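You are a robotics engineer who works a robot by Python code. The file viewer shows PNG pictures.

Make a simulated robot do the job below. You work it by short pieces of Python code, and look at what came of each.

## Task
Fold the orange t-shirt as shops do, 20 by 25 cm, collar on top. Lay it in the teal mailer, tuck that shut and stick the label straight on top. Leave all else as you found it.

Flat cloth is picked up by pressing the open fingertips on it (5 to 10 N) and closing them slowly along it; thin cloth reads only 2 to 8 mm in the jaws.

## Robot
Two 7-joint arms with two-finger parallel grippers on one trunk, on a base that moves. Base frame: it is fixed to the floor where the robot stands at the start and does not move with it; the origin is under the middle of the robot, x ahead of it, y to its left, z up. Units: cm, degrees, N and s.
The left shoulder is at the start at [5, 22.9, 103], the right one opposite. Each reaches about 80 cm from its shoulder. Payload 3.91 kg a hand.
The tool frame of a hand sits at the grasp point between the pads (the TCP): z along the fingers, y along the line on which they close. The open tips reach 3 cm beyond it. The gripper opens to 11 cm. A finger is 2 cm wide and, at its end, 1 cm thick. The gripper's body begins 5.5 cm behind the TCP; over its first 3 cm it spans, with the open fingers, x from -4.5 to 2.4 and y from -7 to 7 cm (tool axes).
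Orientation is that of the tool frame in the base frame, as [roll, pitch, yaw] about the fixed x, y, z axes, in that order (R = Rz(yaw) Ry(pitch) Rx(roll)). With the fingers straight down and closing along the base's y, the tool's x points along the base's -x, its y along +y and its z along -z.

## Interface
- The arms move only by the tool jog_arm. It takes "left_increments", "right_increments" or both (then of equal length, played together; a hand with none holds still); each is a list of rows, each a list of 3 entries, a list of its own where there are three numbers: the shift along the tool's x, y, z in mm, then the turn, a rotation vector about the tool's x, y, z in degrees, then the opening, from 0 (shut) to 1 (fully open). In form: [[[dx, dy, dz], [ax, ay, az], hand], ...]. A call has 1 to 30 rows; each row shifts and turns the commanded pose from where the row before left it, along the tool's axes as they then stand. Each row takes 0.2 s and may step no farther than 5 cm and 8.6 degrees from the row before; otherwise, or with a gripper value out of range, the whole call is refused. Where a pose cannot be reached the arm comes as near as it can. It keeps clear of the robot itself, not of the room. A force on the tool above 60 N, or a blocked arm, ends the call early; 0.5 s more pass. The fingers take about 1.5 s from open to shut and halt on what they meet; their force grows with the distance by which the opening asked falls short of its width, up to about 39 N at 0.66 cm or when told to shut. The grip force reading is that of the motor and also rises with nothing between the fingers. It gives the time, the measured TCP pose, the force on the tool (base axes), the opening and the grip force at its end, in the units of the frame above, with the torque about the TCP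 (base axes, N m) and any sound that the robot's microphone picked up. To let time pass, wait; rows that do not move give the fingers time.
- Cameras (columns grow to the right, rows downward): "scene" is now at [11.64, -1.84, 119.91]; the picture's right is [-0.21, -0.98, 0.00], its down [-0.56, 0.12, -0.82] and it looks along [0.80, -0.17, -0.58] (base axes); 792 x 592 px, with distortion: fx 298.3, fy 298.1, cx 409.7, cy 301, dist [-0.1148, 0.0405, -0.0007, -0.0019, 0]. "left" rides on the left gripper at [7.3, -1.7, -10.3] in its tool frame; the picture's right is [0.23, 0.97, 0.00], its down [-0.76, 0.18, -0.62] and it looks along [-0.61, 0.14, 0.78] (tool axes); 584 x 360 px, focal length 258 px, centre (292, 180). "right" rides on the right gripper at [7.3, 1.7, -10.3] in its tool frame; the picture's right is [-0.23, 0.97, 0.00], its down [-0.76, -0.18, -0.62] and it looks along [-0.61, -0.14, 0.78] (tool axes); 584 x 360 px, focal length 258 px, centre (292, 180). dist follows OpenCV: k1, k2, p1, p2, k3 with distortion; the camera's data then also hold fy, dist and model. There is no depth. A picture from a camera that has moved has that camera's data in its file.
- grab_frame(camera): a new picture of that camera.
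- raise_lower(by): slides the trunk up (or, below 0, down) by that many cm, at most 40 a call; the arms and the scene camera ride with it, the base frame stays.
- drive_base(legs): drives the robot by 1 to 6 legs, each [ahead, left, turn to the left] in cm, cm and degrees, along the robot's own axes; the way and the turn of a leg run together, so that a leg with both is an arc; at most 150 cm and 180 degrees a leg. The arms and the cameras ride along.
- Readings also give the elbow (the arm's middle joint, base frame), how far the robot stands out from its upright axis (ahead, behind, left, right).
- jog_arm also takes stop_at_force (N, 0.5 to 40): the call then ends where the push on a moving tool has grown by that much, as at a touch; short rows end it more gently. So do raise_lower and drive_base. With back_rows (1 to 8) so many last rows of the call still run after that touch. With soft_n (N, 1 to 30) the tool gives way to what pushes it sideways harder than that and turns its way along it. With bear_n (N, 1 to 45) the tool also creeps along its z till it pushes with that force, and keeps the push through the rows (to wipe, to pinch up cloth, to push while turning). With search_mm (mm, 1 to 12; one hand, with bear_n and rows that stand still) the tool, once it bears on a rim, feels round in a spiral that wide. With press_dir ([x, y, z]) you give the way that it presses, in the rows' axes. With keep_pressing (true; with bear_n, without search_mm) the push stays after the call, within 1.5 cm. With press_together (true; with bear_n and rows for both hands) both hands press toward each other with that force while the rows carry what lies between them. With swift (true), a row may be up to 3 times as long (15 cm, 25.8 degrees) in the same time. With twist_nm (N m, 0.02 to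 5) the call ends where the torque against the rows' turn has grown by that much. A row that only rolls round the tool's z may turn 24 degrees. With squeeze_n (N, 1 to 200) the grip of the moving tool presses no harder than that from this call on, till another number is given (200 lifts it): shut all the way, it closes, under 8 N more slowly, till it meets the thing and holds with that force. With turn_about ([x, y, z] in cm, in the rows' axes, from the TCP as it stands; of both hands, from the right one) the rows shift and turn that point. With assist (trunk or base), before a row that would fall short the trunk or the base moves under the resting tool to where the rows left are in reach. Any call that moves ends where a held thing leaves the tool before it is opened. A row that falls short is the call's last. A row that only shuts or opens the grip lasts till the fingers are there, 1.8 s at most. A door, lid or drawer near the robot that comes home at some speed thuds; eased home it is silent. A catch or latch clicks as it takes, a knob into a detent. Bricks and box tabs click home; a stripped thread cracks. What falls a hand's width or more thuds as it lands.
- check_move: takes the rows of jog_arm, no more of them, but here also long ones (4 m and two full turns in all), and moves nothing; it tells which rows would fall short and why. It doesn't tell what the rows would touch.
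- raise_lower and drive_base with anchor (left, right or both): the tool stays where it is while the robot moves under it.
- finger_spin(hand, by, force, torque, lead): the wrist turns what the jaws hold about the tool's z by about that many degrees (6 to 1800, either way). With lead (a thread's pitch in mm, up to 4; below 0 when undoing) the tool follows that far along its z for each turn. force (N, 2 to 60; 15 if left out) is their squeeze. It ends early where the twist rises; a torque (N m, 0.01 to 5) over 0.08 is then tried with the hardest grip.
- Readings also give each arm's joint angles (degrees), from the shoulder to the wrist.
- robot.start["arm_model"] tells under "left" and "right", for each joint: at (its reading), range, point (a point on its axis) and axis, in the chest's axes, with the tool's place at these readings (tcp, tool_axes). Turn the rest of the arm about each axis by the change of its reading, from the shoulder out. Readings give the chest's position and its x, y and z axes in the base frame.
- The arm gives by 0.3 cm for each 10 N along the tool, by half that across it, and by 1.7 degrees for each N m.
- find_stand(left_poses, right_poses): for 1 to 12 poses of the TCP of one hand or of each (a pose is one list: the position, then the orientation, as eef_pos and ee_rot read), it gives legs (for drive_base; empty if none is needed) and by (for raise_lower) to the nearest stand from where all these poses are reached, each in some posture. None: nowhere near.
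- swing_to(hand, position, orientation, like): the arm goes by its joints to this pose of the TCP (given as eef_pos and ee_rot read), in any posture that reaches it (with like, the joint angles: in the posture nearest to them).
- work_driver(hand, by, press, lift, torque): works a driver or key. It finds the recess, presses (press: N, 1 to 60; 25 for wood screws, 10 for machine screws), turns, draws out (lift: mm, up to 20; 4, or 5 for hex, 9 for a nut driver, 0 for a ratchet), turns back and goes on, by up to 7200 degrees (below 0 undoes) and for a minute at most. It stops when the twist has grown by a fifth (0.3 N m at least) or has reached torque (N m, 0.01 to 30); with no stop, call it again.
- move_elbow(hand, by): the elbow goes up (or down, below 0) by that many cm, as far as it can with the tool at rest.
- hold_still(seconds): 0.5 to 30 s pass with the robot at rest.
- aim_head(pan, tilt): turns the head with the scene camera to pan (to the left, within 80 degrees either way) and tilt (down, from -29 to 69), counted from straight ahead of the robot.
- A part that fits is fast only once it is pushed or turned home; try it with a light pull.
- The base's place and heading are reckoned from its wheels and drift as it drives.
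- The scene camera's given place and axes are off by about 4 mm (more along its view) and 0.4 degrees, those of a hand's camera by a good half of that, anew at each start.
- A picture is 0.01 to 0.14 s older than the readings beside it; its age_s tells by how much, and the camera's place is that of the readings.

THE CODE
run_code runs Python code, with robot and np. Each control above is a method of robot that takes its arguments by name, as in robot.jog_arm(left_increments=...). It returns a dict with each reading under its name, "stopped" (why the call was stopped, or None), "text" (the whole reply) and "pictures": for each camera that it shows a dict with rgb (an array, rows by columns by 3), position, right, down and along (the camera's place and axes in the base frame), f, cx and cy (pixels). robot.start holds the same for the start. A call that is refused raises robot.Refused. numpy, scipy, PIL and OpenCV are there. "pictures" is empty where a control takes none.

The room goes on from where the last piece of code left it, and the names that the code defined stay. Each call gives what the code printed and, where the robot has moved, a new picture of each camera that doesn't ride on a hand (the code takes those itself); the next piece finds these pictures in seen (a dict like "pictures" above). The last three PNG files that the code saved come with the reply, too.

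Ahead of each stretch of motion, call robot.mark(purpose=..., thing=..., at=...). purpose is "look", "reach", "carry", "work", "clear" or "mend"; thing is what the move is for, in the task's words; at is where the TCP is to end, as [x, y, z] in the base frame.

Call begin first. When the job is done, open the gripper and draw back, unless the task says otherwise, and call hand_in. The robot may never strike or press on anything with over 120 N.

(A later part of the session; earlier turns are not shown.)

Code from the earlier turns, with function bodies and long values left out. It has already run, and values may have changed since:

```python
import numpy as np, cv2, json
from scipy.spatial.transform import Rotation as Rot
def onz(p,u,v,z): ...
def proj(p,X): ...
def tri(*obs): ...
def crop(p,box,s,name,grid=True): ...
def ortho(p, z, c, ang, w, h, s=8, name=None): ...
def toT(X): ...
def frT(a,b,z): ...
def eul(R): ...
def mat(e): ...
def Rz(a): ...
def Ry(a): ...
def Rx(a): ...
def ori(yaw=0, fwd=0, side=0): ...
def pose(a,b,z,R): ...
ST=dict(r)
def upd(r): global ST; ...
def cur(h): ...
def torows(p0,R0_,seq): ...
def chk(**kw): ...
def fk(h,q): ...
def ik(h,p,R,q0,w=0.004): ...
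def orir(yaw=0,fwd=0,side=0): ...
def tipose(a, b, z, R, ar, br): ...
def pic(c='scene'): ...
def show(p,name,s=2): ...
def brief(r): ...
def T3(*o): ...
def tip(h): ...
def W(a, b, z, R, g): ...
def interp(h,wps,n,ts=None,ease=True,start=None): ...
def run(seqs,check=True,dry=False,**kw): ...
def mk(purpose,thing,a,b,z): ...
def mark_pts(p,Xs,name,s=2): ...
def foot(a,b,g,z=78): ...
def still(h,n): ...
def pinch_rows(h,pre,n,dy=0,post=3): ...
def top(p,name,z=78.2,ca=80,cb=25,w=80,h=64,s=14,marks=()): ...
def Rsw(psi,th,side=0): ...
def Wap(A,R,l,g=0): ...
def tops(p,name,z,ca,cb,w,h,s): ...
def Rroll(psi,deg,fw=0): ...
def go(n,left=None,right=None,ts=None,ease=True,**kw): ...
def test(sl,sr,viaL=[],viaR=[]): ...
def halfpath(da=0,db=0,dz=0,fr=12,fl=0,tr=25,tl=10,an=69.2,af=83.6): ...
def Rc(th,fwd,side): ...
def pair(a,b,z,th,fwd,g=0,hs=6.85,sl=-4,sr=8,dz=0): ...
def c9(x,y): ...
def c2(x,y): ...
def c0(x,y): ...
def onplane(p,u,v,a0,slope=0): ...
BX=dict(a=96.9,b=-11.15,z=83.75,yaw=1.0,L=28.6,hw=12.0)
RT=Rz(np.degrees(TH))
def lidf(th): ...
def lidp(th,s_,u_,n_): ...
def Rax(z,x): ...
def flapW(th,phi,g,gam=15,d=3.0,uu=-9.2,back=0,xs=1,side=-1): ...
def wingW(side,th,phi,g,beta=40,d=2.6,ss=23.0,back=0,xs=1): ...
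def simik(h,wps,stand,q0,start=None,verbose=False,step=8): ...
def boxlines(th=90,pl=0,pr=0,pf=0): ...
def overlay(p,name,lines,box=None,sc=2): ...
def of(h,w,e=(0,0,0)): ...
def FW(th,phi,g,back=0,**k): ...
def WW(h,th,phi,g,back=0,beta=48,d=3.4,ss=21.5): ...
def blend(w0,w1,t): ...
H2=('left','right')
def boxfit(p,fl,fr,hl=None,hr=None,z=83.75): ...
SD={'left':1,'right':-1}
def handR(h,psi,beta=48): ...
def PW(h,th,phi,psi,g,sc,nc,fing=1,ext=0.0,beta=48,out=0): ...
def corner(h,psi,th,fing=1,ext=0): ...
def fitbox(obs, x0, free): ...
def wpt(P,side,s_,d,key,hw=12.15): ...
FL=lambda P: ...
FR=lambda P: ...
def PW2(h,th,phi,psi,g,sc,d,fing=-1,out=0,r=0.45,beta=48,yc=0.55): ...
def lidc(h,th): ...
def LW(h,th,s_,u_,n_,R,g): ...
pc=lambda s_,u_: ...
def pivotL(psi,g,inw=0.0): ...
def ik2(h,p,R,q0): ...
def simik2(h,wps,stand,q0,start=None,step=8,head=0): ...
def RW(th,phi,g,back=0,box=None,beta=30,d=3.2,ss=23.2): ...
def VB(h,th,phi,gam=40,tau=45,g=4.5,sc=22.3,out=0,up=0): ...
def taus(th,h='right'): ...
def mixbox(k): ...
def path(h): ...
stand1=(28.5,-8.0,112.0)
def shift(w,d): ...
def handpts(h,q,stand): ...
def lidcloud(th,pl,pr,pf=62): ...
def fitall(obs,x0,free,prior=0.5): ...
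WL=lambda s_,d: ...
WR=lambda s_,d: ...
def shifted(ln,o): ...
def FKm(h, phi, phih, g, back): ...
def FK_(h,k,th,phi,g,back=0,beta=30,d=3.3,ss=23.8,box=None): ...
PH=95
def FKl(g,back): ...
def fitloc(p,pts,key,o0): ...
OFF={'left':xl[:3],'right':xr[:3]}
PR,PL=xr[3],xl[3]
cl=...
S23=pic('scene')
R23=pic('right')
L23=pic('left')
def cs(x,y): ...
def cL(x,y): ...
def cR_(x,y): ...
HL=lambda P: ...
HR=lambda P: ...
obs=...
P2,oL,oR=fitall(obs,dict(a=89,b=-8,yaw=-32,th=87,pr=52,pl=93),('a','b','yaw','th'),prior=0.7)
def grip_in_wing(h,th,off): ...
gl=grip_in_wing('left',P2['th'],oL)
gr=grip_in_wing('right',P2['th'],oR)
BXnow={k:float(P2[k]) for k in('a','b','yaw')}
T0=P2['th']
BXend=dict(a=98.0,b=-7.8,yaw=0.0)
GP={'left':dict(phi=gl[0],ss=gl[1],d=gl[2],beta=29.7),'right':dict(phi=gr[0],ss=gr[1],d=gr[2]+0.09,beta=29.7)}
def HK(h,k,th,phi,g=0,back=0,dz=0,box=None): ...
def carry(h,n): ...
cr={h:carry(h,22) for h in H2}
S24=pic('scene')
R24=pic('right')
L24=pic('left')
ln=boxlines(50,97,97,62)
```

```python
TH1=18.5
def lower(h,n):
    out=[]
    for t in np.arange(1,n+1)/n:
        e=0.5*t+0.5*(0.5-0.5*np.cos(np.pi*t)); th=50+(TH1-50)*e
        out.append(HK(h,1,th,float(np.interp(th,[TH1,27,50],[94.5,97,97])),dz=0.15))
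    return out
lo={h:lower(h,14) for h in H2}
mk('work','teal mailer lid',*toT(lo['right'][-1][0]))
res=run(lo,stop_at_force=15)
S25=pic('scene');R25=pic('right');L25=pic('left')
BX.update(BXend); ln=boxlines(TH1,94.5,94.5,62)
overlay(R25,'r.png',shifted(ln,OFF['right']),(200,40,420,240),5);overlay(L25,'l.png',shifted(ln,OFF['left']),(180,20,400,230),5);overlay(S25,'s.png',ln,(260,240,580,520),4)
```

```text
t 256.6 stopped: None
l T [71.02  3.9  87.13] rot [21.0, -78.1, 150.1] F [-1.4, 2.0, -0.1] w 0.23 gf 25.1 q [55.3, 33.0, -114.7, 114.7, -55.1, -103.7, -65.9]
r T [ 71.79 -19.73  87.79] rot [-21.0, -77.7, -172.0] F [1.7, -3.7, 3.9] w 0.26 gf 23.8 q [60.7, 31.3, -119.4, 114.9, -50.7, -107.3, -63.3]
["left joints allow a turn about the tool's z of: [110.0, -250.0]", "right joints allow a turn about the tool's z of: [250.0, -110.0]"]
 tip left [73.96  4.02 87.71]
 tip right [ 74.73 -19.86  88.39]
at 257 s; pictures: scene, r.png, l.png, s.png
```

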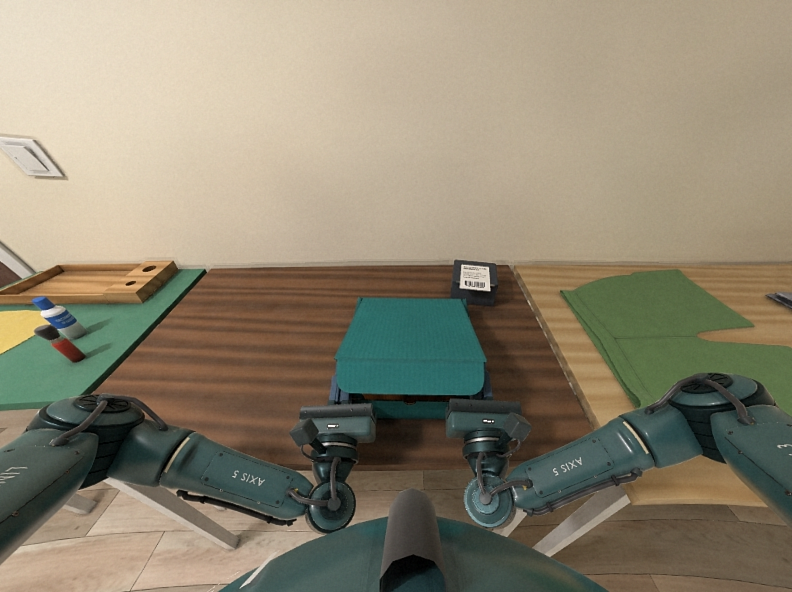

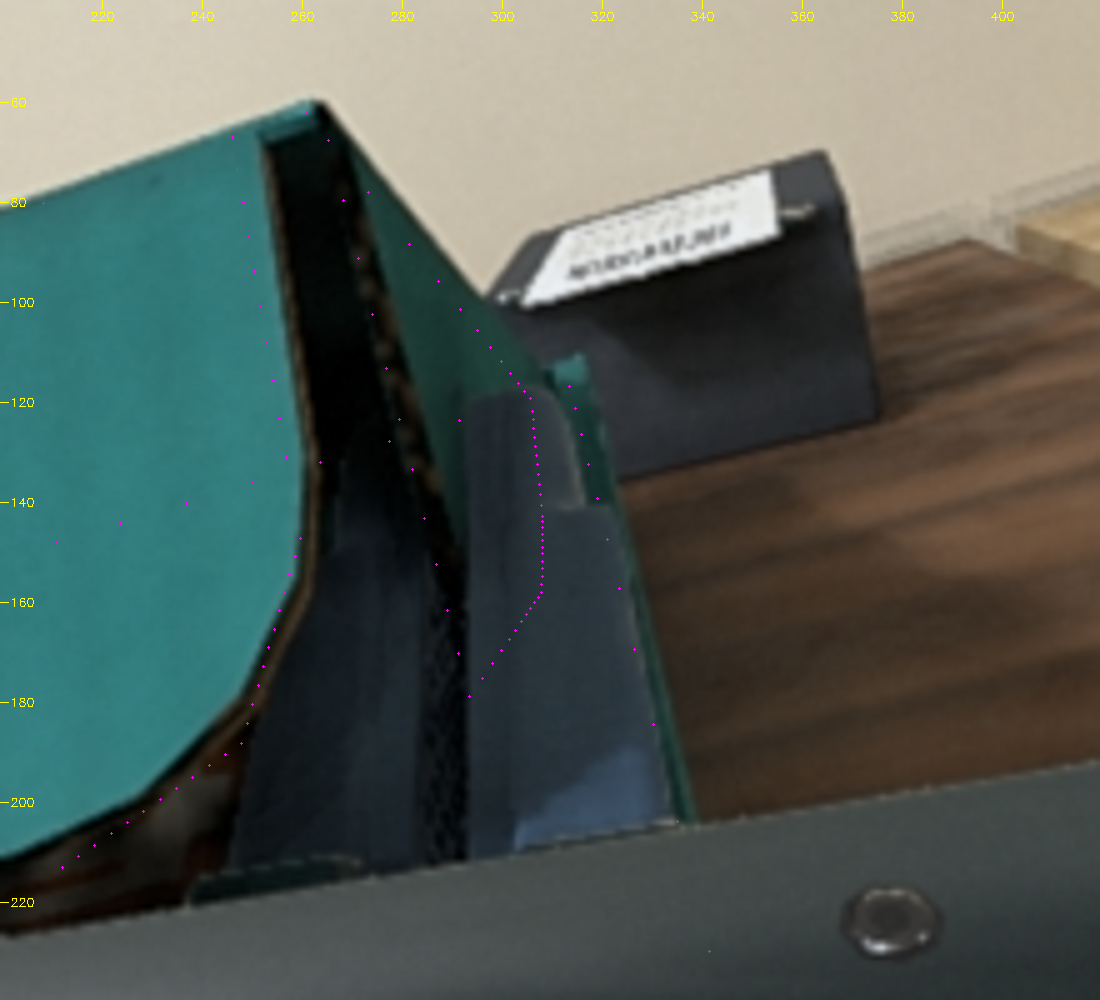

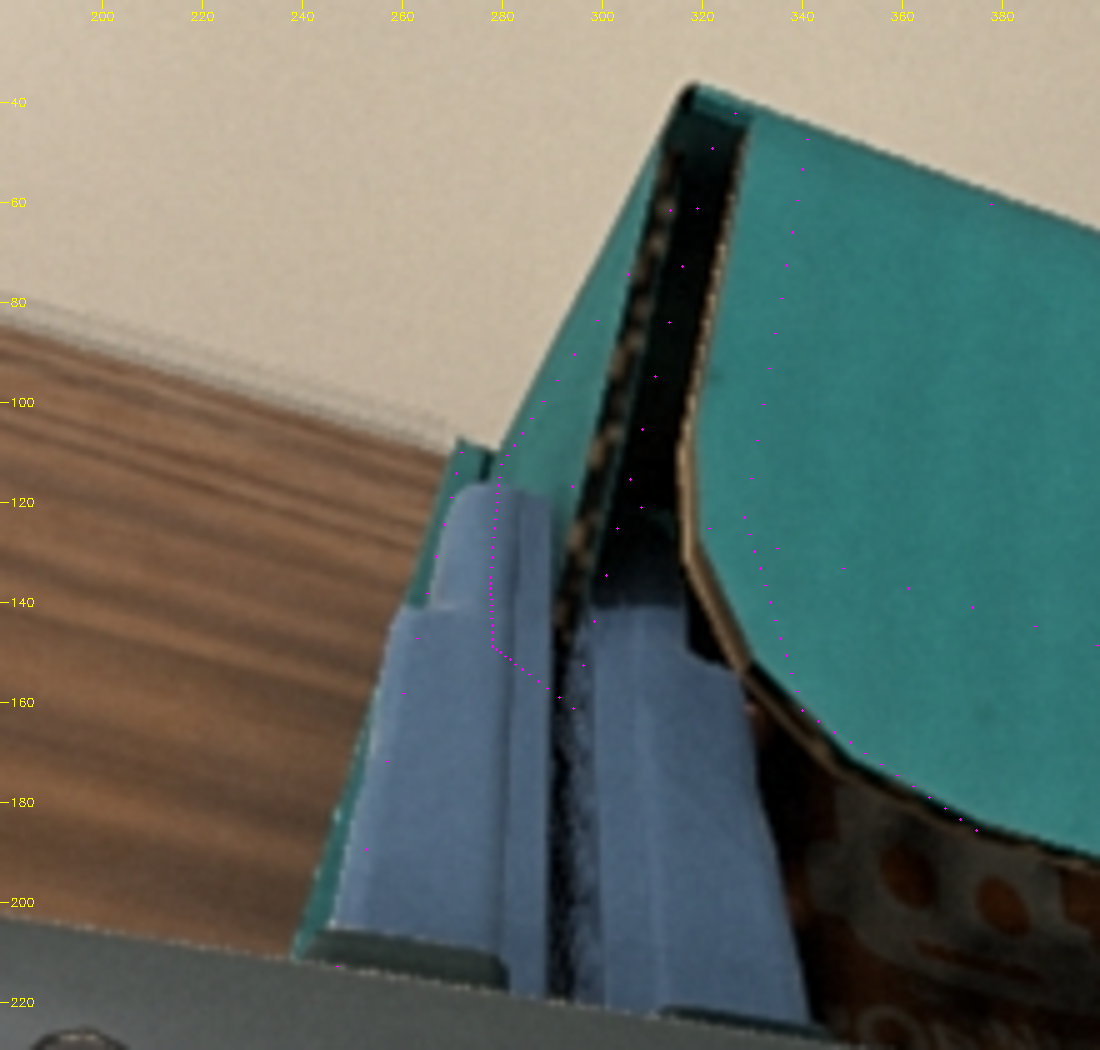

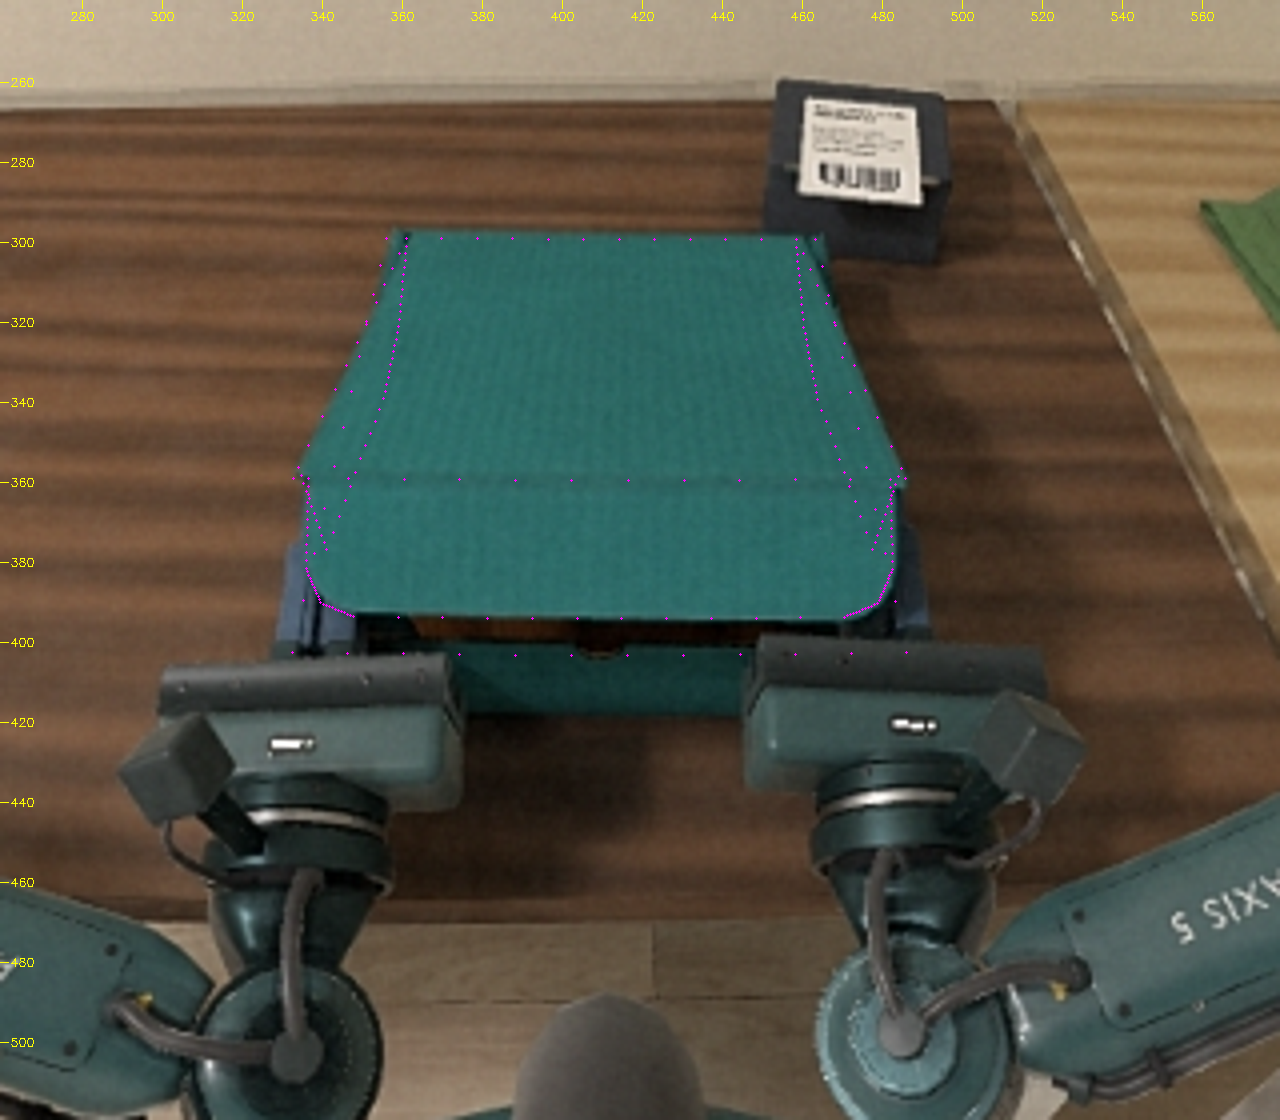

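```python
BXend=dict(a=98.1,b=-7.8,yaw=-0.4)
def FV(th,phi,gam=45,g=4.0,uu=0.0,out=0,up=0,back=0,tau=0):
    BX.update(BXend); o,s,u,n=lidf(th); G=np.radians(gam); f=np.radians(phi)
    z=-np.cos(G)*s+np.sin(G)*n; yt=-np.cos(G)*n-np.sin(G)*s
    nl=g*np.cos(G)-0.14
    C=o+(28.5+0.14/np.sin(f)+nl/np.tan(f)+out)*s+(nl-up)*n+uu*u+OFF['right']
    return W(*(C+(g/2)*yt-back*z),Rax(z,-u),g)
w0=(*cur('right'),0)
def backw(w,d,g,e=(0,0,0)): return (w[0]-d*w[1][:,2]+RT@np.array(e,float),w[1],g/11)
vpre=FV(TH1,62,back=2.5)
wr=[backw(w0,0,1.2),backw(w0,2,1.8),backw(w0,6,1.8),backw(w0,9.7,1.8)]
m=blend(wr[-1],vpre,0.45); wr.append(W(63.0,-17,91.5,m[1],2.8))
m=blend(wr[3],vpre,0.85); wr.append(W(65.2,-10.5,94.8,m[1],3.8)); wr.append(vpre)
simik2('right',wr+[FV(TH1,62),FV(13,62),FV(13,106),FV(8,106)],stand1,ST['right_joint angles'],start=cur('right'))
seq=interp('right',wr,26,ts=[2,4,6.5,9.5,16,22,26],ease=False)
run({'right':seq},dry=True)
BX.update(BXend); cloud=lidcloud(TH1,92,92)
def fingerpts(w):
    g=w[2]*11/2; loc=[(x,sy*(g+y),z) for x in(-1,1) for sy in(-1,1) for y,z in((0,3),(1,3),(0,1),(1.6,1),(0,-2),(1.8,-2),(0,-5.5))]+[(x,y,z) for x in(-4.5,2.4) for y in(-6.5,0,6.5) for z in(-5.5,-9)]+[(9.5,1.7,-10)]
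    return np.array([toT(w[0]+w[1]@np.array(l)) for l in loc])
for w in seq[6:]:
    pts=fingerpts(w); print(np.round(toT(w[0]+3*w[1][:,2]),1),round(np.linalg.norm(pts[:,None]-cloud[None],axis=2).min(),1),round(pts[:,2].min(),1),round(pts[:,1].max(),1))
```

```text
[  57.   33. -115.  115.  -54. -104.  -66.] 0.0 0.0 el [ 56. -46.  96.] wr [ 53. -19.  84.]
   [  51.   34. -111.  116.  -59. -103.  -69.] 0.0 0.0 el [ 54. -47.  95.] wr [ 51. -19.  84.]
   [  42.   35. -108.  119.  -67. -104.  -74.] 0.0 0.0 el [ 51. -47.  92.] wr [ 47. -19.  83.]
   [  33.   35. -106.  120.  -76. -104.  -77.] 0.0 0.0 el [ 47. -47.  90.] wr [ 44. -18.  82.]
   [   1.    7.  -65.  138.  -67. -102.  -94.] 0.0 0.0 el [ 35. -33.  81.] wr [ 44. -11. 100.]
   [   7.  -23.  -48.  131.  -51. -115.  -88.] 1.4 5.7 el [ 38. -17.  84.] wr [ 51.  -8. 110.]
   [  16.  -23.  -37.  122.  -30. -115.  -72.] 2.1 9.0 el [ 43. -18.  86.] wr [ 58.  -9. 110.]
   [  17.  -23.  -35.  119.  -29. -115.  -71.] 1.3 5.7 el [ 43. -18.  86.] wr [ 60.  -8. 109.]
   [  15.  -20.  -38.  120.  -29. -115.  -68.] 0.0 0.0 el [ 42. -19.  85.] wr [ 58.  -8. 108.]
   [  18.  -18.  -37.  116.  -25. -113.  -66.] 0.0 0.0 el [ 44. -20.  85.] wr [ 60.  -8. 107.]
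   [  14.  -13.  -41.  118.  -25. -106.  -61.] 0.0 0.0 el [ 42. -23.  83.] wr [ 59.  -8. 104.]
CHECK: right hand would fall short: row 12, 13, 14, 15, 16, 17, 18, 19, 20 (row 12: the arm would meet the robot's body; short by 1.2 cm and 7.0 degrees; another posture of the arm reaches the last pose; with assist the robot looks for a place from which the rows are in reach)
[ 68.1 -19.6  87. ] 1.4 79.8 -12.2
[ 66.7 -19.5  86.7] 1.5 79.4 -12.2
[ 65.6 -19.5  86.5] 2.3 79.2 -12.1
[ 64.9 -19.4  86.5] 2.7 79.4 -11.5
[ 64.4 -19.2  87. ] 2.7 80.2 -10.3
[ 64.  -18.9  87.7] 2.8 81.5 -9.2
[ 63.6 -18.5  88.7] 3.1 82.9 -8.2
[ 63.3 -18.   89.7] 3.2 84.4 -7.4
[ 63.1 -17.5  90.7] 3.7 86.1 -6.6
[ 63.  -17.   91.5] 4.3 87.6 -6.1
[ 63.1 -16.2  92.2] 4.6 89.2 -5.5
[ 63.3 -15.2  92.9] 5.1 90.8 -4.8
[ 63.7 -13.9  93.6] 5.5 91.5 -4.1
[ 64.1 -12.7  94.2] 5.6 92.2 -3.5
[ 64.6 -11.5  94.6] 5.3 92.7 -3.2
[ 65.2 -10.5  94.8] 4.9 93.0 -3.3
[65.9 -9.7 94.8] 4.3 93.0 -3.1
[66.9 -9.  94.6] 3.5 93.0 -3.1
[68.1 -8.4 94.3] 2.7 92.8 -3.2
[69.4 -7.9 93.9] 1.9 92.5 -3.3
at 257 s; pictures: scene
```

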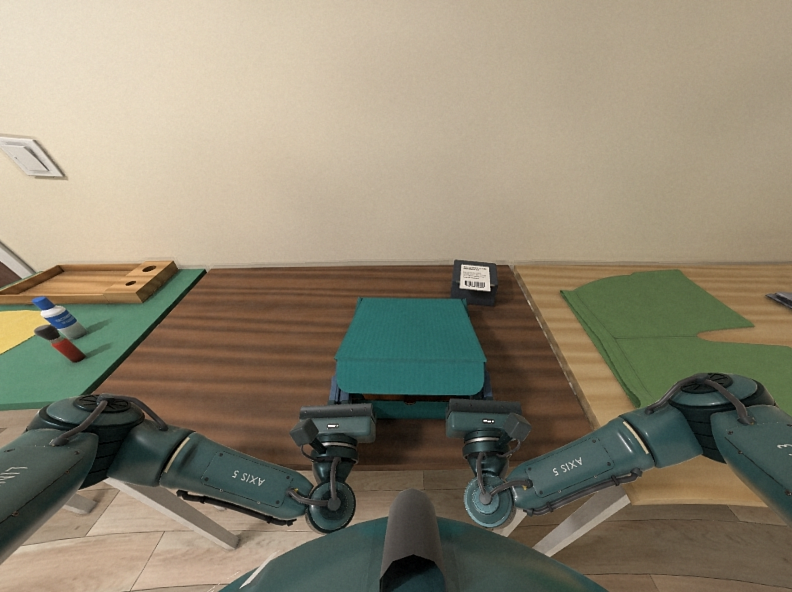

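```python
def FV(th,phi,gam=45,g=4.0,uu=0.0,out=0,up=0,back=0,tau=25):
    BX.update(BXend); o,s,u,n=lidf(th); G=np.radians(gam); f=np.radians(phi); Tt=np.radians(tau)
    m=-np.cos(G)*s+np.sin(G)*n; yt=-np.cos(G)*n-np.sin(G)*s
    z=np.cos(Tt)*m+np.sin(Tt)*u; xc=np.sin(Tt)*m-np.cos(Tt)*u
    nl=g*np.cos(G)-0.14
    C=o+(28.5+0.14/np.sin(f)+nl/np.tan(f)+out)*s+(nl-up)*n+uu*u+OFF['right']
    return W(*(C-0.9*xc+(g/2)*yt-back*z),Rax(z,xc),g)
vpre=FV(TH1,62,back=2.5)
def hdir(head,elev): return np.array([np.cos(np.radians(elev))*np.cos(np.radians(head)),np.cos(np.radians(elev))*np.sin(np.radians(head)),-np.sin(np.radians(elev))])
R0h=w0[1]
wr=[backw(w0,0,1.2),backw(w0,2,1.7),backw(w0,4.6,1.7),backw(w0,5.0,1.7,(0,-5.5,0.2)),
    W(68.5,-27.5,92,Rax(hdir(25,12),[0.15,-0.3,1]),2.3),W(68,-22,97,Rax(hdir(42,36),[0.3,-0.8,0.7]),3.2),W(68.4,-12.5,96.5,blend(vpre,vpre,0)[1],3.9),vpre]
simik2('right',wr+[FV(TH1,62),FV(13,62),FV(13,106),FV(8,106),FV(8,106,gam=85,g=1)],stand1,ST['right_joint angles'],start=cur('right'))
seq=interp('right',wr,28,ts=[2,4,6.5,10,14.5,20,25,28],ease=False)
run({'right':seq},dry=True)
for w in seq[3:]:
    pts=fingerpts(w); print(np.round(toT(w[0]+3*w[1][:,2]),1),round(np.linalg.norm(pts[:,None]-cloud[None],axis=2).min(),1),round(pts[:,2].min(),1),round(pts[:,1].max(),1))
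```

```text
[  57.   33. -115.  115.  -54. -104.  -66.] 0.0 0.0 el [ 56. -46.  96.] wr [ 53. -19.  84.]
   [  51.   34. -111.  116.  -59. -103.  -69.] 0.0 0.0 el [ 54. -47.  95.] wr [ 51. -19.  84.]
   [  44.   35. -108.  118.  -65. -103.  -72.] 0.0 0.0 el [ 52. -47.  93.] wr [ 49. -19.  83.]
   [  44.   46. -109.  122.  -68.  -99.  -67.] 0.0 0.0 el [ 49. -52.  95.] wr [ 48. -24.  83.]
   [  62.   84. -107.  144.  -47.  -43.  -51.] 0.1 0.1 el [ 38. -62. 109.] wr [ 49. -37.  97.]
   [ 105.   77. -111.  144.   55.  -36.  -75.] 1.9 3.8 el [ 42. -61. 114.] wr [ 56. -34. 110.]
   [102.  45. -97. 134.  70. -60.   1.] 0.7 1.5 el [ 56. -52. 117.] wr [ 59. -22. 114.]
   [ 98.  35. -99. 128.  63. -60.   7.] 0.0 0.0 el [ 60. -47. 116.] wr [ 60. -17. 112.]
   [  96.   33. -100.  125.   60.  -59.    7.] 0.0 0.0 el [ 61. -46. 114.] wr [ 61. -16. 110.]
   [  90.   32. -103.  129.   45.  -61.   13.] 0.0 0.0 el [ 61. -46. 112.] wr [ 59. -16. 106.]
   [  90.   32. -103.  124.   46.  -58.   10.] 0.0 0.0 el [ 61. -46. 112.] wr [ 61. -16. 106.]
   [  85.   32. -106.  126.   33.  -60.   14.] 0.0 0.0 el [ 61. -46. 109.] wr [ 59. -16. 102.]
   [ 87.  30. -94. 104.  97. -62. -17.] 0.0 0.0 el [ 61. -45. 111.] wr [ 71. -16. 108.]
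too fast right 21.899847037473503 13.113850578217862
[ 72.8 -19.8  88. ] 0.7 80.7 -12.4
[ 71.6 -19.7  87.7] 0.6 80.5 -12.4
[ 70.5 -19.7  87.5] 1.4 80.2 -12.3
[ 70.1 -19.9  87.5] 1.4 80.2 -12.6
[ 70.  -21.5  87.5] 1.5 80.2 -14.2
[ 69.9 -23.6  87.5] 2.7 80.3 -16.3
[ 69.8 -25.1  87.6] 3.3 80.3 -17.8
[ 69.6 -25.9  88. ] 4.5 81.6 -19.4
[ 69.2 -26.6  89. ] 5.7 83.5 -20.9
[ 68.9 -27.2  90.2] 6.1 85.2 -22.3
[ 68.6 -27.5  91.5] 6.4 86.8 -23.7
[ 68.4 -27.4  92.5] 6.5 88.2 -24.2
[ 68.3 -26.9  93.7] 6.2 89.8 -23.7
[ 68.2 -25.9  94.9] 6.0 91.5 -22.8
[ 68.1 -24.7  95.9] 6.0 93.2 -21.9
[ 68.  -23.4  96.7] 6.0 94.5 -20.9
[ 68. -22.  97.] 5.4 94.8 -19.7
[ 68.  -20.4  97. ] 4.6 94.8 -18.0
[ 68.1 -18.5  96.9] 4.2 94.9 -16.0
[ 68.2 -16.4  96.8] 4.3 94.8 -14.2
[ 68.3 -14.3  96.7] 4.6 94.8 -12.9
[ 68.4 -12.5  96.5] 4.2 94.8 -11.6
[ 68.6 -10.9  96. ] 3.7 94.3 -10.0
[69.  -9.5 95.1] 2.8 93.4 -8.5
[69.4 -8.1 94. ] 1.8 92.3 -7.2
at 257 s; pictures: none, as the robot has not moved
```

```python
wr=[backw(w0,0,1.2),backw(w0,2,1.7),backw(w0,4.7,1.7),backw(w0,5.0,1.7,(0,-5.8,0.2)),
    W(75.5,-29,91.5,Rax(hdir(10,14),[0.15,-0.35,1]),2.3),W(76,-24.5,97.5,Rax(hdir(27,38),[0.3,-0.8,0.7]),3.2),W(70.2,-13,97.8,vpre[1],3.9),vpre]
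simik2('right',wr,stand1,ST['right_joint angles'],start=cur('right'))
seq=interp('right',wr,30,ts=[1.5,3,5,8,14,20.5,27,30],ease=False)
run({'right':seq},dry=True)
for w in seq[3:]:
    pts=fingerpts(w); print(np.round(toT(w[0]+3*w[1][:,2]),1),round(np.linalg.norm(pts[:,None]-cloud[None],axis=2).min(),1),round(pts[:,2].min(),1),round(pts[:,1].max(),1))
```

```text
[  57.   33. -115.  115.  -54. -104.  -66.] 0.0 0.0 el [ 56. -46.  96.] wr [ 53. -19.  84.]
   [  51.   34. -111.  116.  -59. -103.  -69.] 0.0 0.0 el [ 54. -47.  95.] wr [ 51. -19.  84.]
   [  44.   35. -108.  118.  -65. -103.  -72.] 0.0 0.0 el [ 52. -47.  93.] wr [ 49. -19.  83.]
   [  44.   46. -109.  122.  -68.  -99.  -67.] 0.0 0.0 el [ 49. -52.  95.] wr [ 48. -24.  83.]
   [  63.   70. -100.  137.  -26.  -60.  -59.] 0.0 0.0 el [ 44. -59. 106.] wr [ 54. -33.  97.]
   [ 86.  69. -88. 135.  49. -52. -67.] 0.0 0.0 el [ 47. -59. 111.] wr [ 61. -32. 111.]
   [ 86.  45. -78. 130.  71. -71.  -8.] 0.0 0.0 el [ 57. -52. 111.] wr [ 61. -22. 116.]
   [ 82.  35. -83. 128.  60. -72.  -0.] 0.0 0.0 el [ 60. -47. 109.] wr [ 60. -17. 112.]
too fast right 25.7401576574447 9.228573132391956
[ 71.2 -19.7  87.7] 0.9 80.4 -12.4
[ 70.1 -19.7  87.5] 1.4 80.2 -12.3
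[ 70.  -20.9  87.5] 1.4 80.2 -13.6
[ 69.9 -23.5  87.5] 2.7 80.2 -16.2
[ 69.8 -25.4  87.6] 3.4 80.3 -18.1
[ 70.2 -26.4  87.8] 4.3 81.2 -19.2
[ 71.2 -27.2  88.3] 5.4 82.3 -20.2
[ 72.6 -27.9  89. ] 5.7 83.6 -21.1
[ 73.9 -28.5  89.8] 4.8 84.8 -21.9
[ 75.  -28.9  90.7] 4.6 86.0 -22.5
[ 75.5 -29.   91.5] 5.0 87.3 -23.0
[ 75.6 -28.8  92.4] 5.7 88.6 -22.8
[ 75.8 -28.4  93.5] 6.5 90.1 -22.5
[ 75.8 -27.8  94.8] 6.7 91.8 -22.1
[ 75.9 -26.9  95.9] 7.0 93.5 -21.5
[ 76.  -26.   96.8] 7.3 94.7 -21.0
[ 76.  -25.   97.4] 7.1 95.2 -20.5
[ 75.9 -23.9  97.5] 6.3 95.4 -19.7
[ 75.3 -22.5  97.6] 4.8 95.5 -18.4
[ 74.3 -20.8  97.7] 3.5 95.7 -17.1
[ 73.1 -18.8  97.7] 3.1 95.9 -15.7
[ 71.9 -16.8  97.8] 3.2 95.9 -14.4
[ 70.9 -14.8  97.8] 3.8 96.0 -13.3
[ 70.2 -13.   97.8] 4.4 96.1 -12.1
[ 69.8 -11.3  97.2] 4.1 95.5 -10.4
[69.5 -9.7 95.7] 3.4 94.0 -8.8
[69.4 -8.1 94. ] 1.8 92.3 -7.2
at 257 s; pictures: none, as the robot has not moved
```

```python
seq=interp('right',wr,30,ts=[1.5,3,5,7.5,13.5,20.5,27.5,30],ease=False)
rw=torows(*cur('right'),seq); print(max(np.linalg.norm(x[1]) for x in rw))
mk('reach','teal mailer flap',*toT(vpre[0]))
res=run({'right':seq})
S26=pic('scene');R26=pic('right');L26=pic('left')
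BX.update(BXend); ln=boxlines(TH1,92,90,62)
overlay(R26,'r.png',shifted(ln,OFF['right']));overlay(L26,'l.png',shifted(ln,OFF['left']));overlay(S26,'s.png',ln,(260,240,580,520),4)
```

```text
8.569389337221098
t 264.3 stopped: None
l T [71.07  3.76 87.1 ] rot [20.6, -78.4, 150.6] F [-0.4, -0.4, 0.5] w 0.23 gf 25.3 q [55.2, 32.7, -114.6, 114.6, -54.8, -103.7, -66.2]
r T [68.14 -9.34 96.4 ] rot [-152.2, 22.4, -89.2] F [-1.3, 0.8, 0.7] w 3.92 gf 0.0 q [85.9, 36.1, -86.0, 128.0, 62.7, -68.8, 0.2]
["right joints allow a turn about the tool's z of: [210.0, -240.0]"]
 tip right [69.3  -8.07 93.95]
at 264 s; pictures: scene, r.png, l.png, s.png
```

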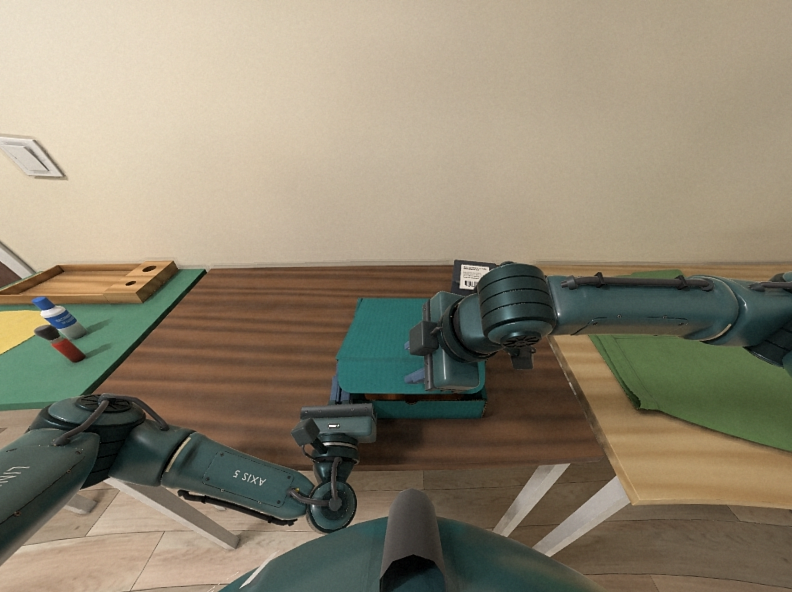

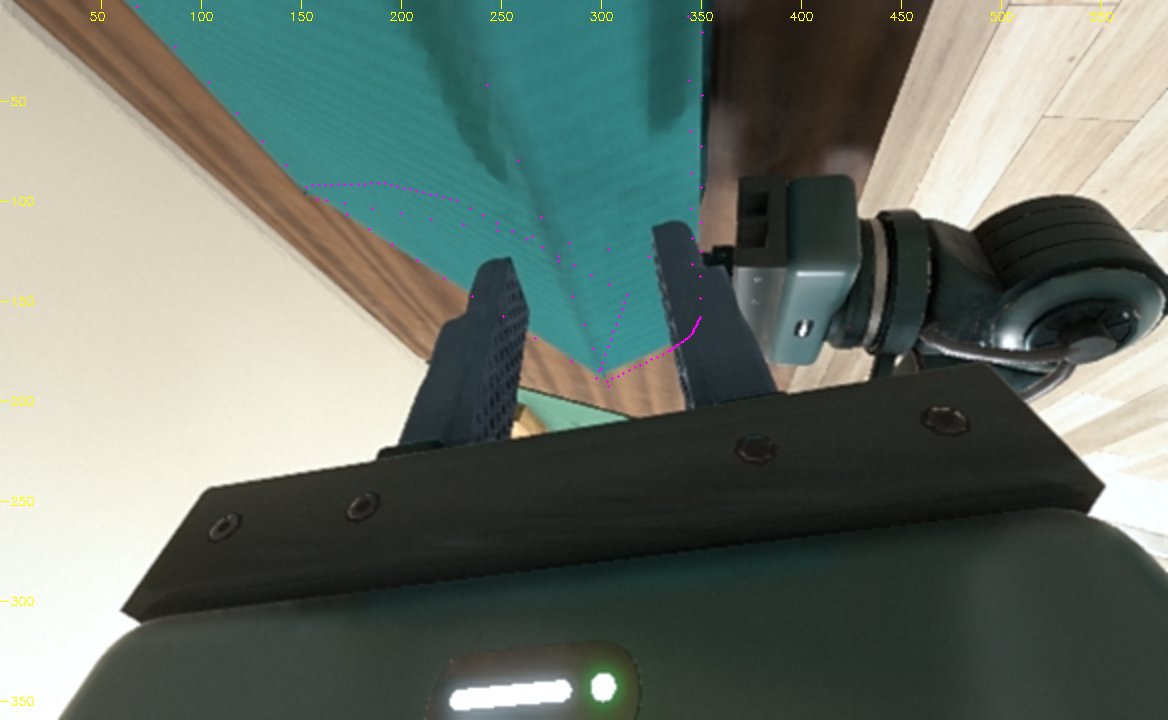

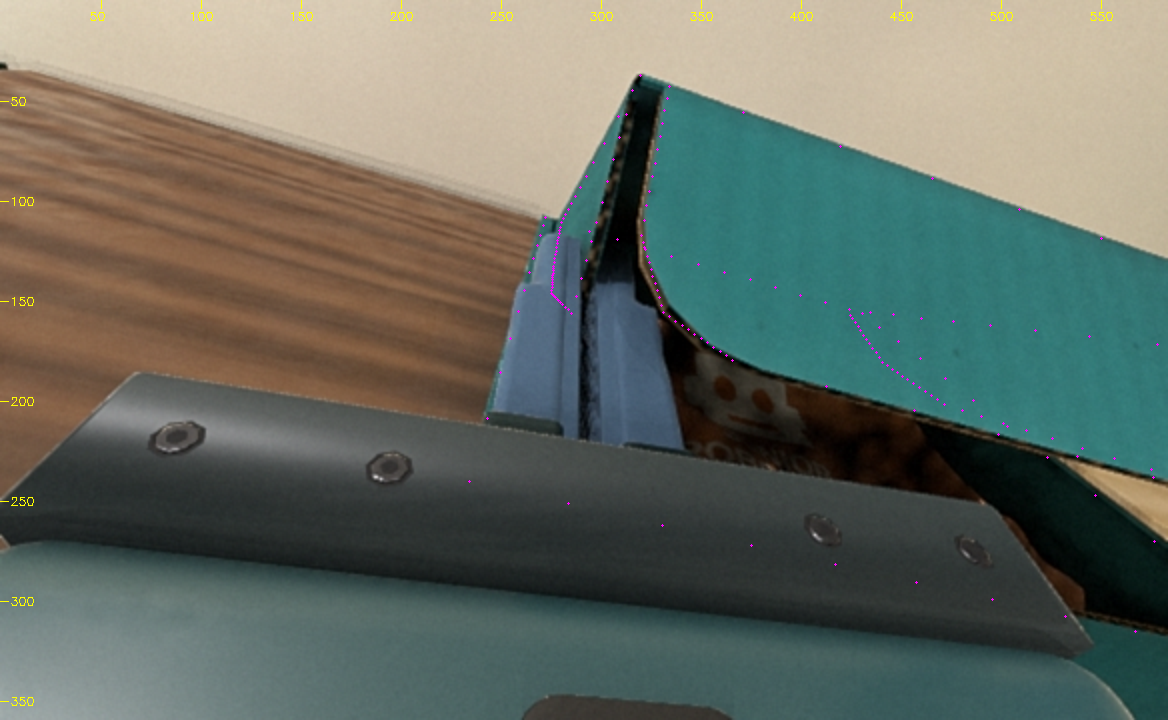

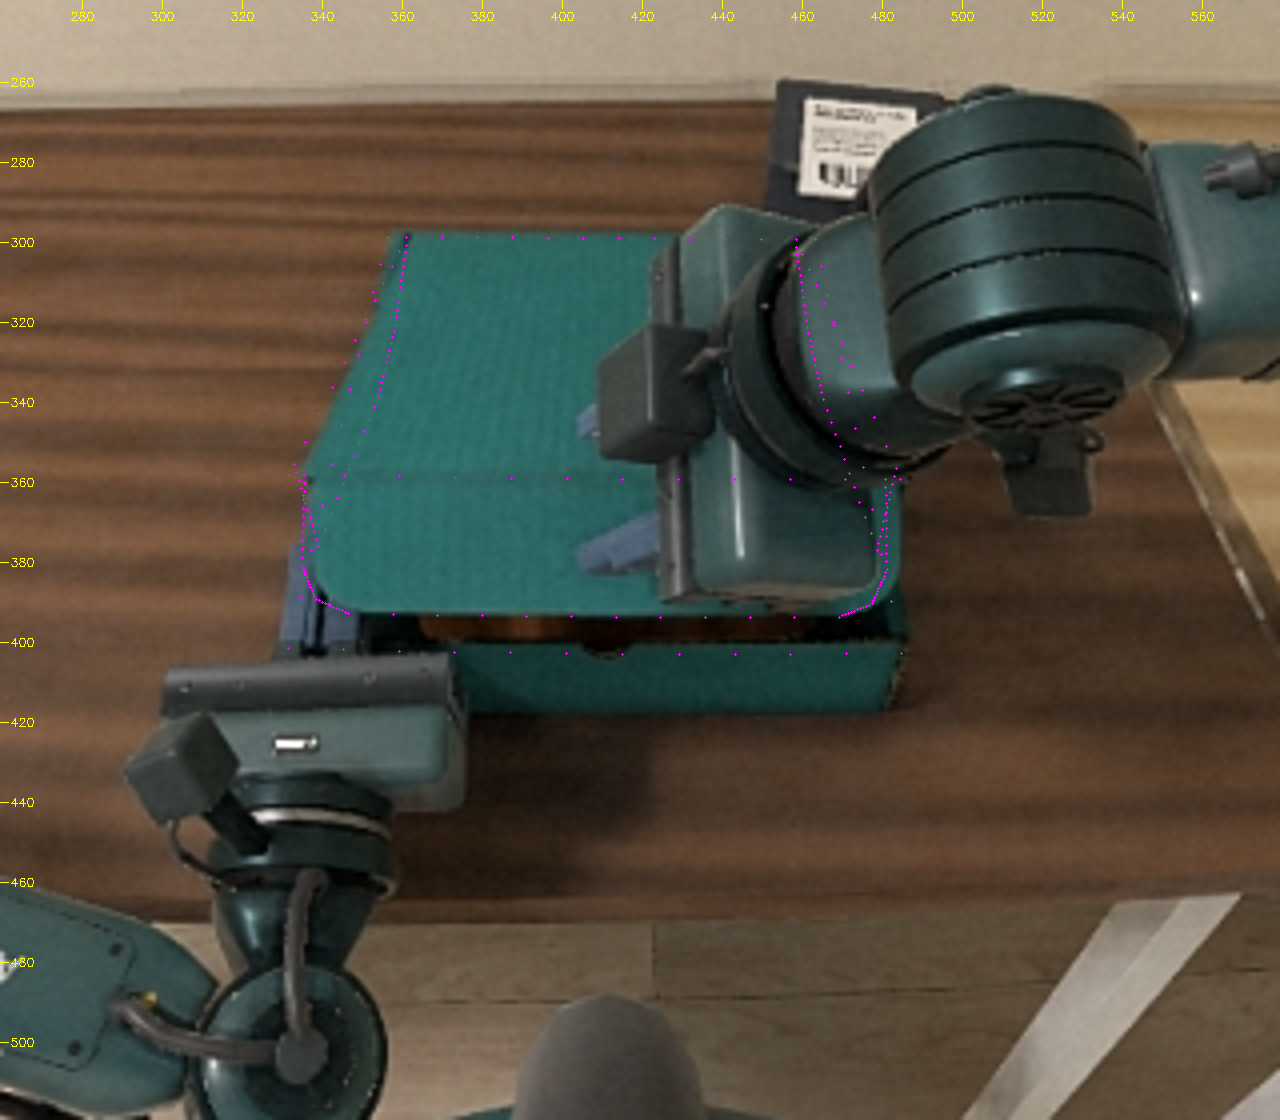

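```python
obs=[(S26,357,297.3,HL,'S'),(S26,335.7,358,pc(28.6,12.2),'S'),(S26,486.5,400,lambda P:lidp(0,28.85,-13.2,0),'S'),(S26,410.3,399.8,lambda P:lidp(0,28.85,0,0),'S'),
 (R26,302,186.5,pc(28.6,12.2),'R'),(R26,151,93.5,HL,'R'),(R26,262,85,lambda P:lidp(P['th'],28.6,P['u1'],0),'R'),(R26,212,1,lambda P:lidp(P['th'],28.6,P['u2'],0),'R'),
 (L26,319,37,pc(28.6,12.2),'L'),(L26,271,107,HL,'L')]
P3,oL,oR=fitall(obs,dict(a=98.1,b=-8,yaw=0,th=18.5,u1=0,u2=-4),('a','b','yaw','th','u1','u2'),prior=0.7)
BXend={k:float(P3[k]) for k in('a','b','yaw')}; OFF={'left':oL,'right':oR}; TH1=P3['th']
def backstop(gap=0.0,uu=1.0,elev=60,head=-20,depth=1.7,back=0):
    BX.update(BXend); o,s,u,n=lidf(0); z=hdir(head,elev); R=Rax(z,hdir(head,0)); Rt=RT.T@R
    corner=o-0.2*s+uu*u+np.array([0,0,0.15])
    nrm=np.cross(u,z); nrm/=np.linalg.norm(nrm); nrm*=np.sign(nrm[0])
    sup=abs(nrm@Rt[:,0])*1.0+abs(nrm@Rt[:,1])*1.3
    Pt=corner+nrm*sup+z*(depth/np.sin(np.radians(elev))+nrm[2]*sup/np.sin(np.radians(elev)))-gap*s-back*z+OFF['left']
    return W(*Pt,R,0)
l0=(*cur('left'),0); bs=backstop(0.15); print(toT(bs[0]+3*bs[1][:,2]))
wl=[backw(l0,0,1.2),backw(l0,2,1.7),backw(l0,4.0,1.7),backw(l0,4.3,1.7,(0,5.8,0.2)),W(77,13,92,Rax(hdir(-8,12),[0,0,1]),1),W(90,5,96,Rax(hdir(-17,42),[0.3,0,1]),0),backstop(1.5,back=5.5),backstop(1.0)]
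simik2('left',wl+[bs],stand1,ST['left_joint angles'],start=cur('left'))
print(chk(left=wl+[bs]))
```

```text
{'a': 98.48, 'b': -8.02, 'yaw': 0.15, 'th': 18.16, 'u1': -1.23, 'u2': -5.83} OL [-0.21  0.42  0.08] OR [ 0.03 -1.22  0.07]
[[0.09, 0.22], [-0.27, -0.01], [0.08, -0.19], [0.15, 0.0], [-0.16, 0.02], [0.07, 0.07], [-0.28, 0.12], [0.32, -0.14], [-0.06, 0.01], [0.1, -0.01]]
[101.07  -7.06  82.28]
   [  52.   34. -111.  115.  -57. -102.  -68.] 0.0 0.0 el [54. 31. 95.] wr [52.  3. 84.]
   [  48.   35. -109.  116.  -61. -102.  -70.] 0.0 0.0 el [53. 31. 94.] wr [50.  3. 83.]
   [  43.   35. -107.  118.  -66. -102.  -73.] 0.0 0.0 el [51. 31. 92.] wr [49.  3. 83.]
   [  43.   47. -108.  122.  -68.  -98.  -67.] 0.0 0.0 el [48. 36. 95.] wr [48.  9. 83.]
   [  65.   67. -101.  135.  -26.  -63.  -78.] 0.0 0.0 el [ 46.  43. 106.] wr [56. 16. 97.]
   [  93.   43.  -96.  103.   52.  -54. -118.] 0.0 0.0 el [ 58.  35. 113.] wr [ 74.  10. 111.]
   [  85.    2.  -92.   39.   79.  -56. -160.] 0.0 0.0 el [ 64.  14. 109.] wr [ 89.  -2. 106.]
   [  80.  -10.  -97.   16.   89.  -48. -172.] 0.5 1.2 el [ 63.   8. 107.] wr [ 91.  -3. 101.]
   [  81.   -9.  -98.   17.   89.  -49. -172.] 0.0 0.1 el [ 63.   8. 107.] wr [ 91.  -3. 101.]
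left hand would fall short: row 8 (row 8: joint 7 at its end (1 is at the shoulder); short by 1.8 cm and 0.0 degrees; the last pose is in reach with the trunk moved by -5.0 cm; with assist the robot looks for a place from which the rows are in reach)
at 264 s; pictures: scene
```

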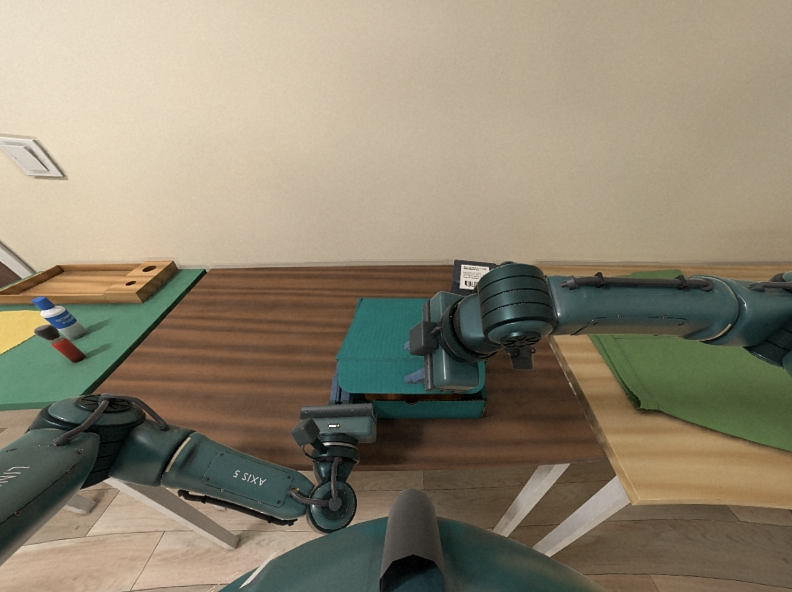

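```python
OFF['right']=np.array([0.03,-0.3,0.07])
def backstop(gap=0.0,uu=8.5,elev=56,head=-11,depth=1.4,back=0,roll=20):
    BX.update(BXend); o,s,u,n=lidf(0); z=hdir(head,elev); R=Rax(z,hdir(head,0))@Rz(-roll); Rt=RT.T@R
    corner=o-0.15*s+uu*u+np.array([0,0,0.15])
    nrm=np.cross(u,z); nrm/=np.linalg.norm(nrm); nrm*=np.sign(nrm[0])
    sup=abs(nrm@Rt[:,0])*1.0+abs(nrm@Rt[:,1])*1.1
    Pt=corner+nrm*sup+z*(depth/np.sin(np.radians(elev)))-gap*s-back*z+OFF['left']
    return W(*Pt,R,0)
bs=backstop(0.1); print(toT(bs[0]+3*bs[1][:,2]),RT.T@bs[1][:,0])
wl=[backw(l0,0,1.2),backw(l0,2,1.7),backw(l0,4.0,1.7),backw(l0,4.3,1.7,(0,5.8,0.2)),W(77,13.5,91,Rax(hdir(-4,12),[0,0.1,1]),1),W(90,9,94,Rax(hdir(-9,38),[0.3,0.25,1]),0),backstop(1.3,back=5.5),backstop(0.8,back=1.0)]
simik2('left',wl+[bs],stand1,ST['left_joint angles'],start=cur('left'))
print(chk(left=wl+[bs]))
BX.update(BXend); c13=lidcloud(13,90,90)
o,s,u,n=lidf(13)
pts=fingerpts(bs)-OFF['left']; d=-(pts-o)@n; m=((pts-o)@s>0)&(np.abs((pts-o)@u)<13); print(np.round(d[m],1))
print(chk(right=[FV(TH1,62,out=0.3,up=0.15),FV(13,62,uu=8,out=0.3),FV(13,106,uu=8),FV(8,106,uu=8),FV(8,106,gam=85,g=1,uu=8)]))
```

```text
[100.42   0.72  83.23] [0.83 0.19 0.53]
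   [  52.   34. -111.  115.  -57. -102.  -68.] 0.0 0.0 el [54. 31. 95.] wr [52.  3. 84.]
   [  48.   35. -109.  116.  -61. -102.  -70.] 0.0 0.0 el [53. 31. 94.] wr [50.  3. 83.]
   [  43.   35. -107.  118.  -66. -102.  -73.] 0.0 0.0 el [51. 31. 92.] wr [49.  3. 83.]
   [  43.   47. -108.  122.  -68.  -98.  -67.] 0.0 0.0 el [48. 36. 95.] wr [48.  9. 83.]
   [ 62.  65. -99. 134. -27. -69. -72.] 0.0 0.0 el [ 46.  42. 105.] wr [56. 15. 96.]
   [ 84.  47. -90. 106.  39. -57. -97.] 0.0 0.0 el [ 56.  36. 110.] wr [ 73.  12. 108.]
   [  83.   18.  -88.   61.   64.  -58. -121.] 0.0 0.0 el [ 63.  23. 108.] wr [ 87.   4. 106.]
   [  79.   13.  -88.   50.   64.  -53. -126.] 0.0 0.0 el [ 64.  20. 106.] wr [ 88.   3. 102.]
   [  79.   12.  -89.   49.   64.  -52. -126.] 0.0 0.0 el [ 64.  20. 106.] wr [ 88.   3. 101.]
every row is in reach
[ 2.6  2.3  5.   2.6  3.   5.   4.   3.7  6.4  4.   4.4  6.4  2.6  5.
  3.9  6.3  7.4  9.8  8.8 11.1 15.8]
every row is in reach
at 264 s; pictures: scene
```

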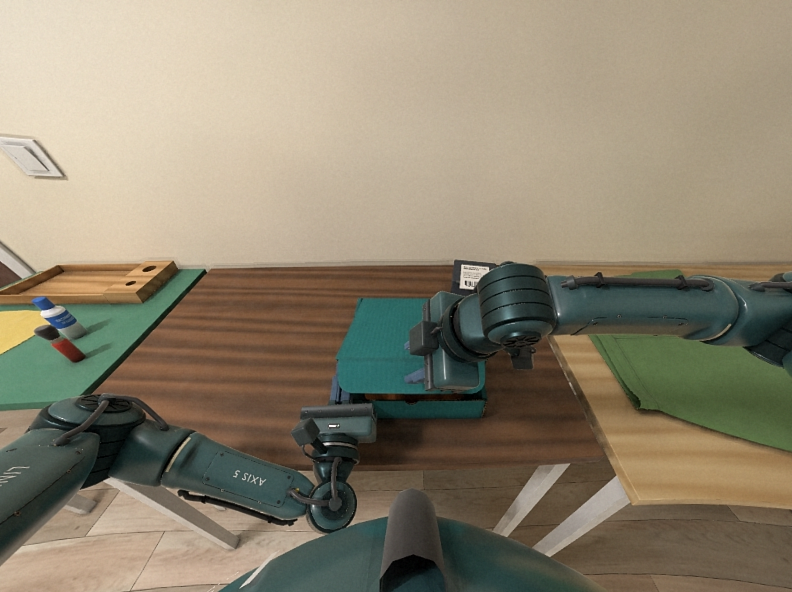

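```python
kw=dict(uu=1.0,head=-15,elev=55)
bs=backstop(0.1,**kw)
wl=[backw(l0,0,1.2),backw(l0,2,1.7),backw(l0,4.0,1.7),backw(l0,4.3,1.7,(0,5.8,0.2)),W(77,13.0,91,Rax(hdir(-5,12),[0,0.1,1]),1),W(90,5,94,Rax(hdir(-12,38),[0.3,0.25,1]),0),backstop(1.3,back=5.5,**kw),backstop(0.7,back=0.6,**kw)]
t=chk(left=wl+[bs]); print(t)
if 'short' not in t:
    v0=FV(TH1,62,out=0.5,up=0.15)
    mk('reach','teal mailer lid',*toT(v0[0]))
    res=go(4,right=[v0])
    sl=interp('left',wl,30,ts=[1.5,3,5,7.5,13,20,26,30],ease=False)
    sr=[v0]*11+[FV(t,62,out=0.5,up=0.15*(1-k)) for k,t in zip(np.linspace(0,1,12),np.linspace(TH1,13.3,12))]
    sr+=[sr[-1]]*(30-len(sr))
    mk('reach','teal mailer',*toT(bs[0]))
    res=run({'left':sl,'right':sr})
S27=pic('scene');R27=pic('right');L27=pic('left')
BX.update(BXend); ln=boxlines(13.3,90,90,62)
overlay(R27,'r.png',shifted(ln,OFF['right']));overlay(L27,'l.png',shifted(ln,OFF['left']));overlay(S27,'s.png',ln,(260,200,580,480),4)
```

```text
every row is in reach
t 265.6 stopped: None
l T [71.07  3.76 87.1 ] rot [20.6, -78.5, 150.6] F [-0.5, -0.7, 0.8] w 0.23 gf 25.2 q [55.2, 32.7, -114.6, 114.7, -54.8, -103.7, -66.2]
r T [69.06 -8.82 94.63] rot [-150.8, 22.2, -88.6] F [-1.6, 0.9, 1.1] w 3.92 gf 0.1 q [83.7, 35.1, -87.7, 126.3, 58.2, -67.2, 0.0]
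["right joints allow a turn about the tool's z of: [230.0, -240.0]"]
 tip right [70.28 -7.54 92.21]
t 272.0 stopped: None
l T [99.11 -6.22 86.13] rot [166.4, -32.7, -1.3] F [-0.2, 0.0, 0.4] w 0.0 gf 2.6 q [78.2, -0.2, -86.3, 37.1, 63.3, -51.1, -130.4]
r T [68.15 -8.82 92.  ] rot [-145.6, 21.1, -87.1] F [-1.1, 0.6, 1.8] w 3.92 gf 0.4 q [79.4, 35.1, -91.2, 129.7, 44.9, -67.6, 4.8]
["left joints allow a turn about the tool's z of: [40.0, -320.0]", "right joints allow a turn about the tool's z of: [230.0, -250.0]"]
 tip left [100.78  -6.65  83.68]
 tip right [69.58 -7.55 89.69]
at 272 s; pictures: scene, r.png, l.png, s.png
```

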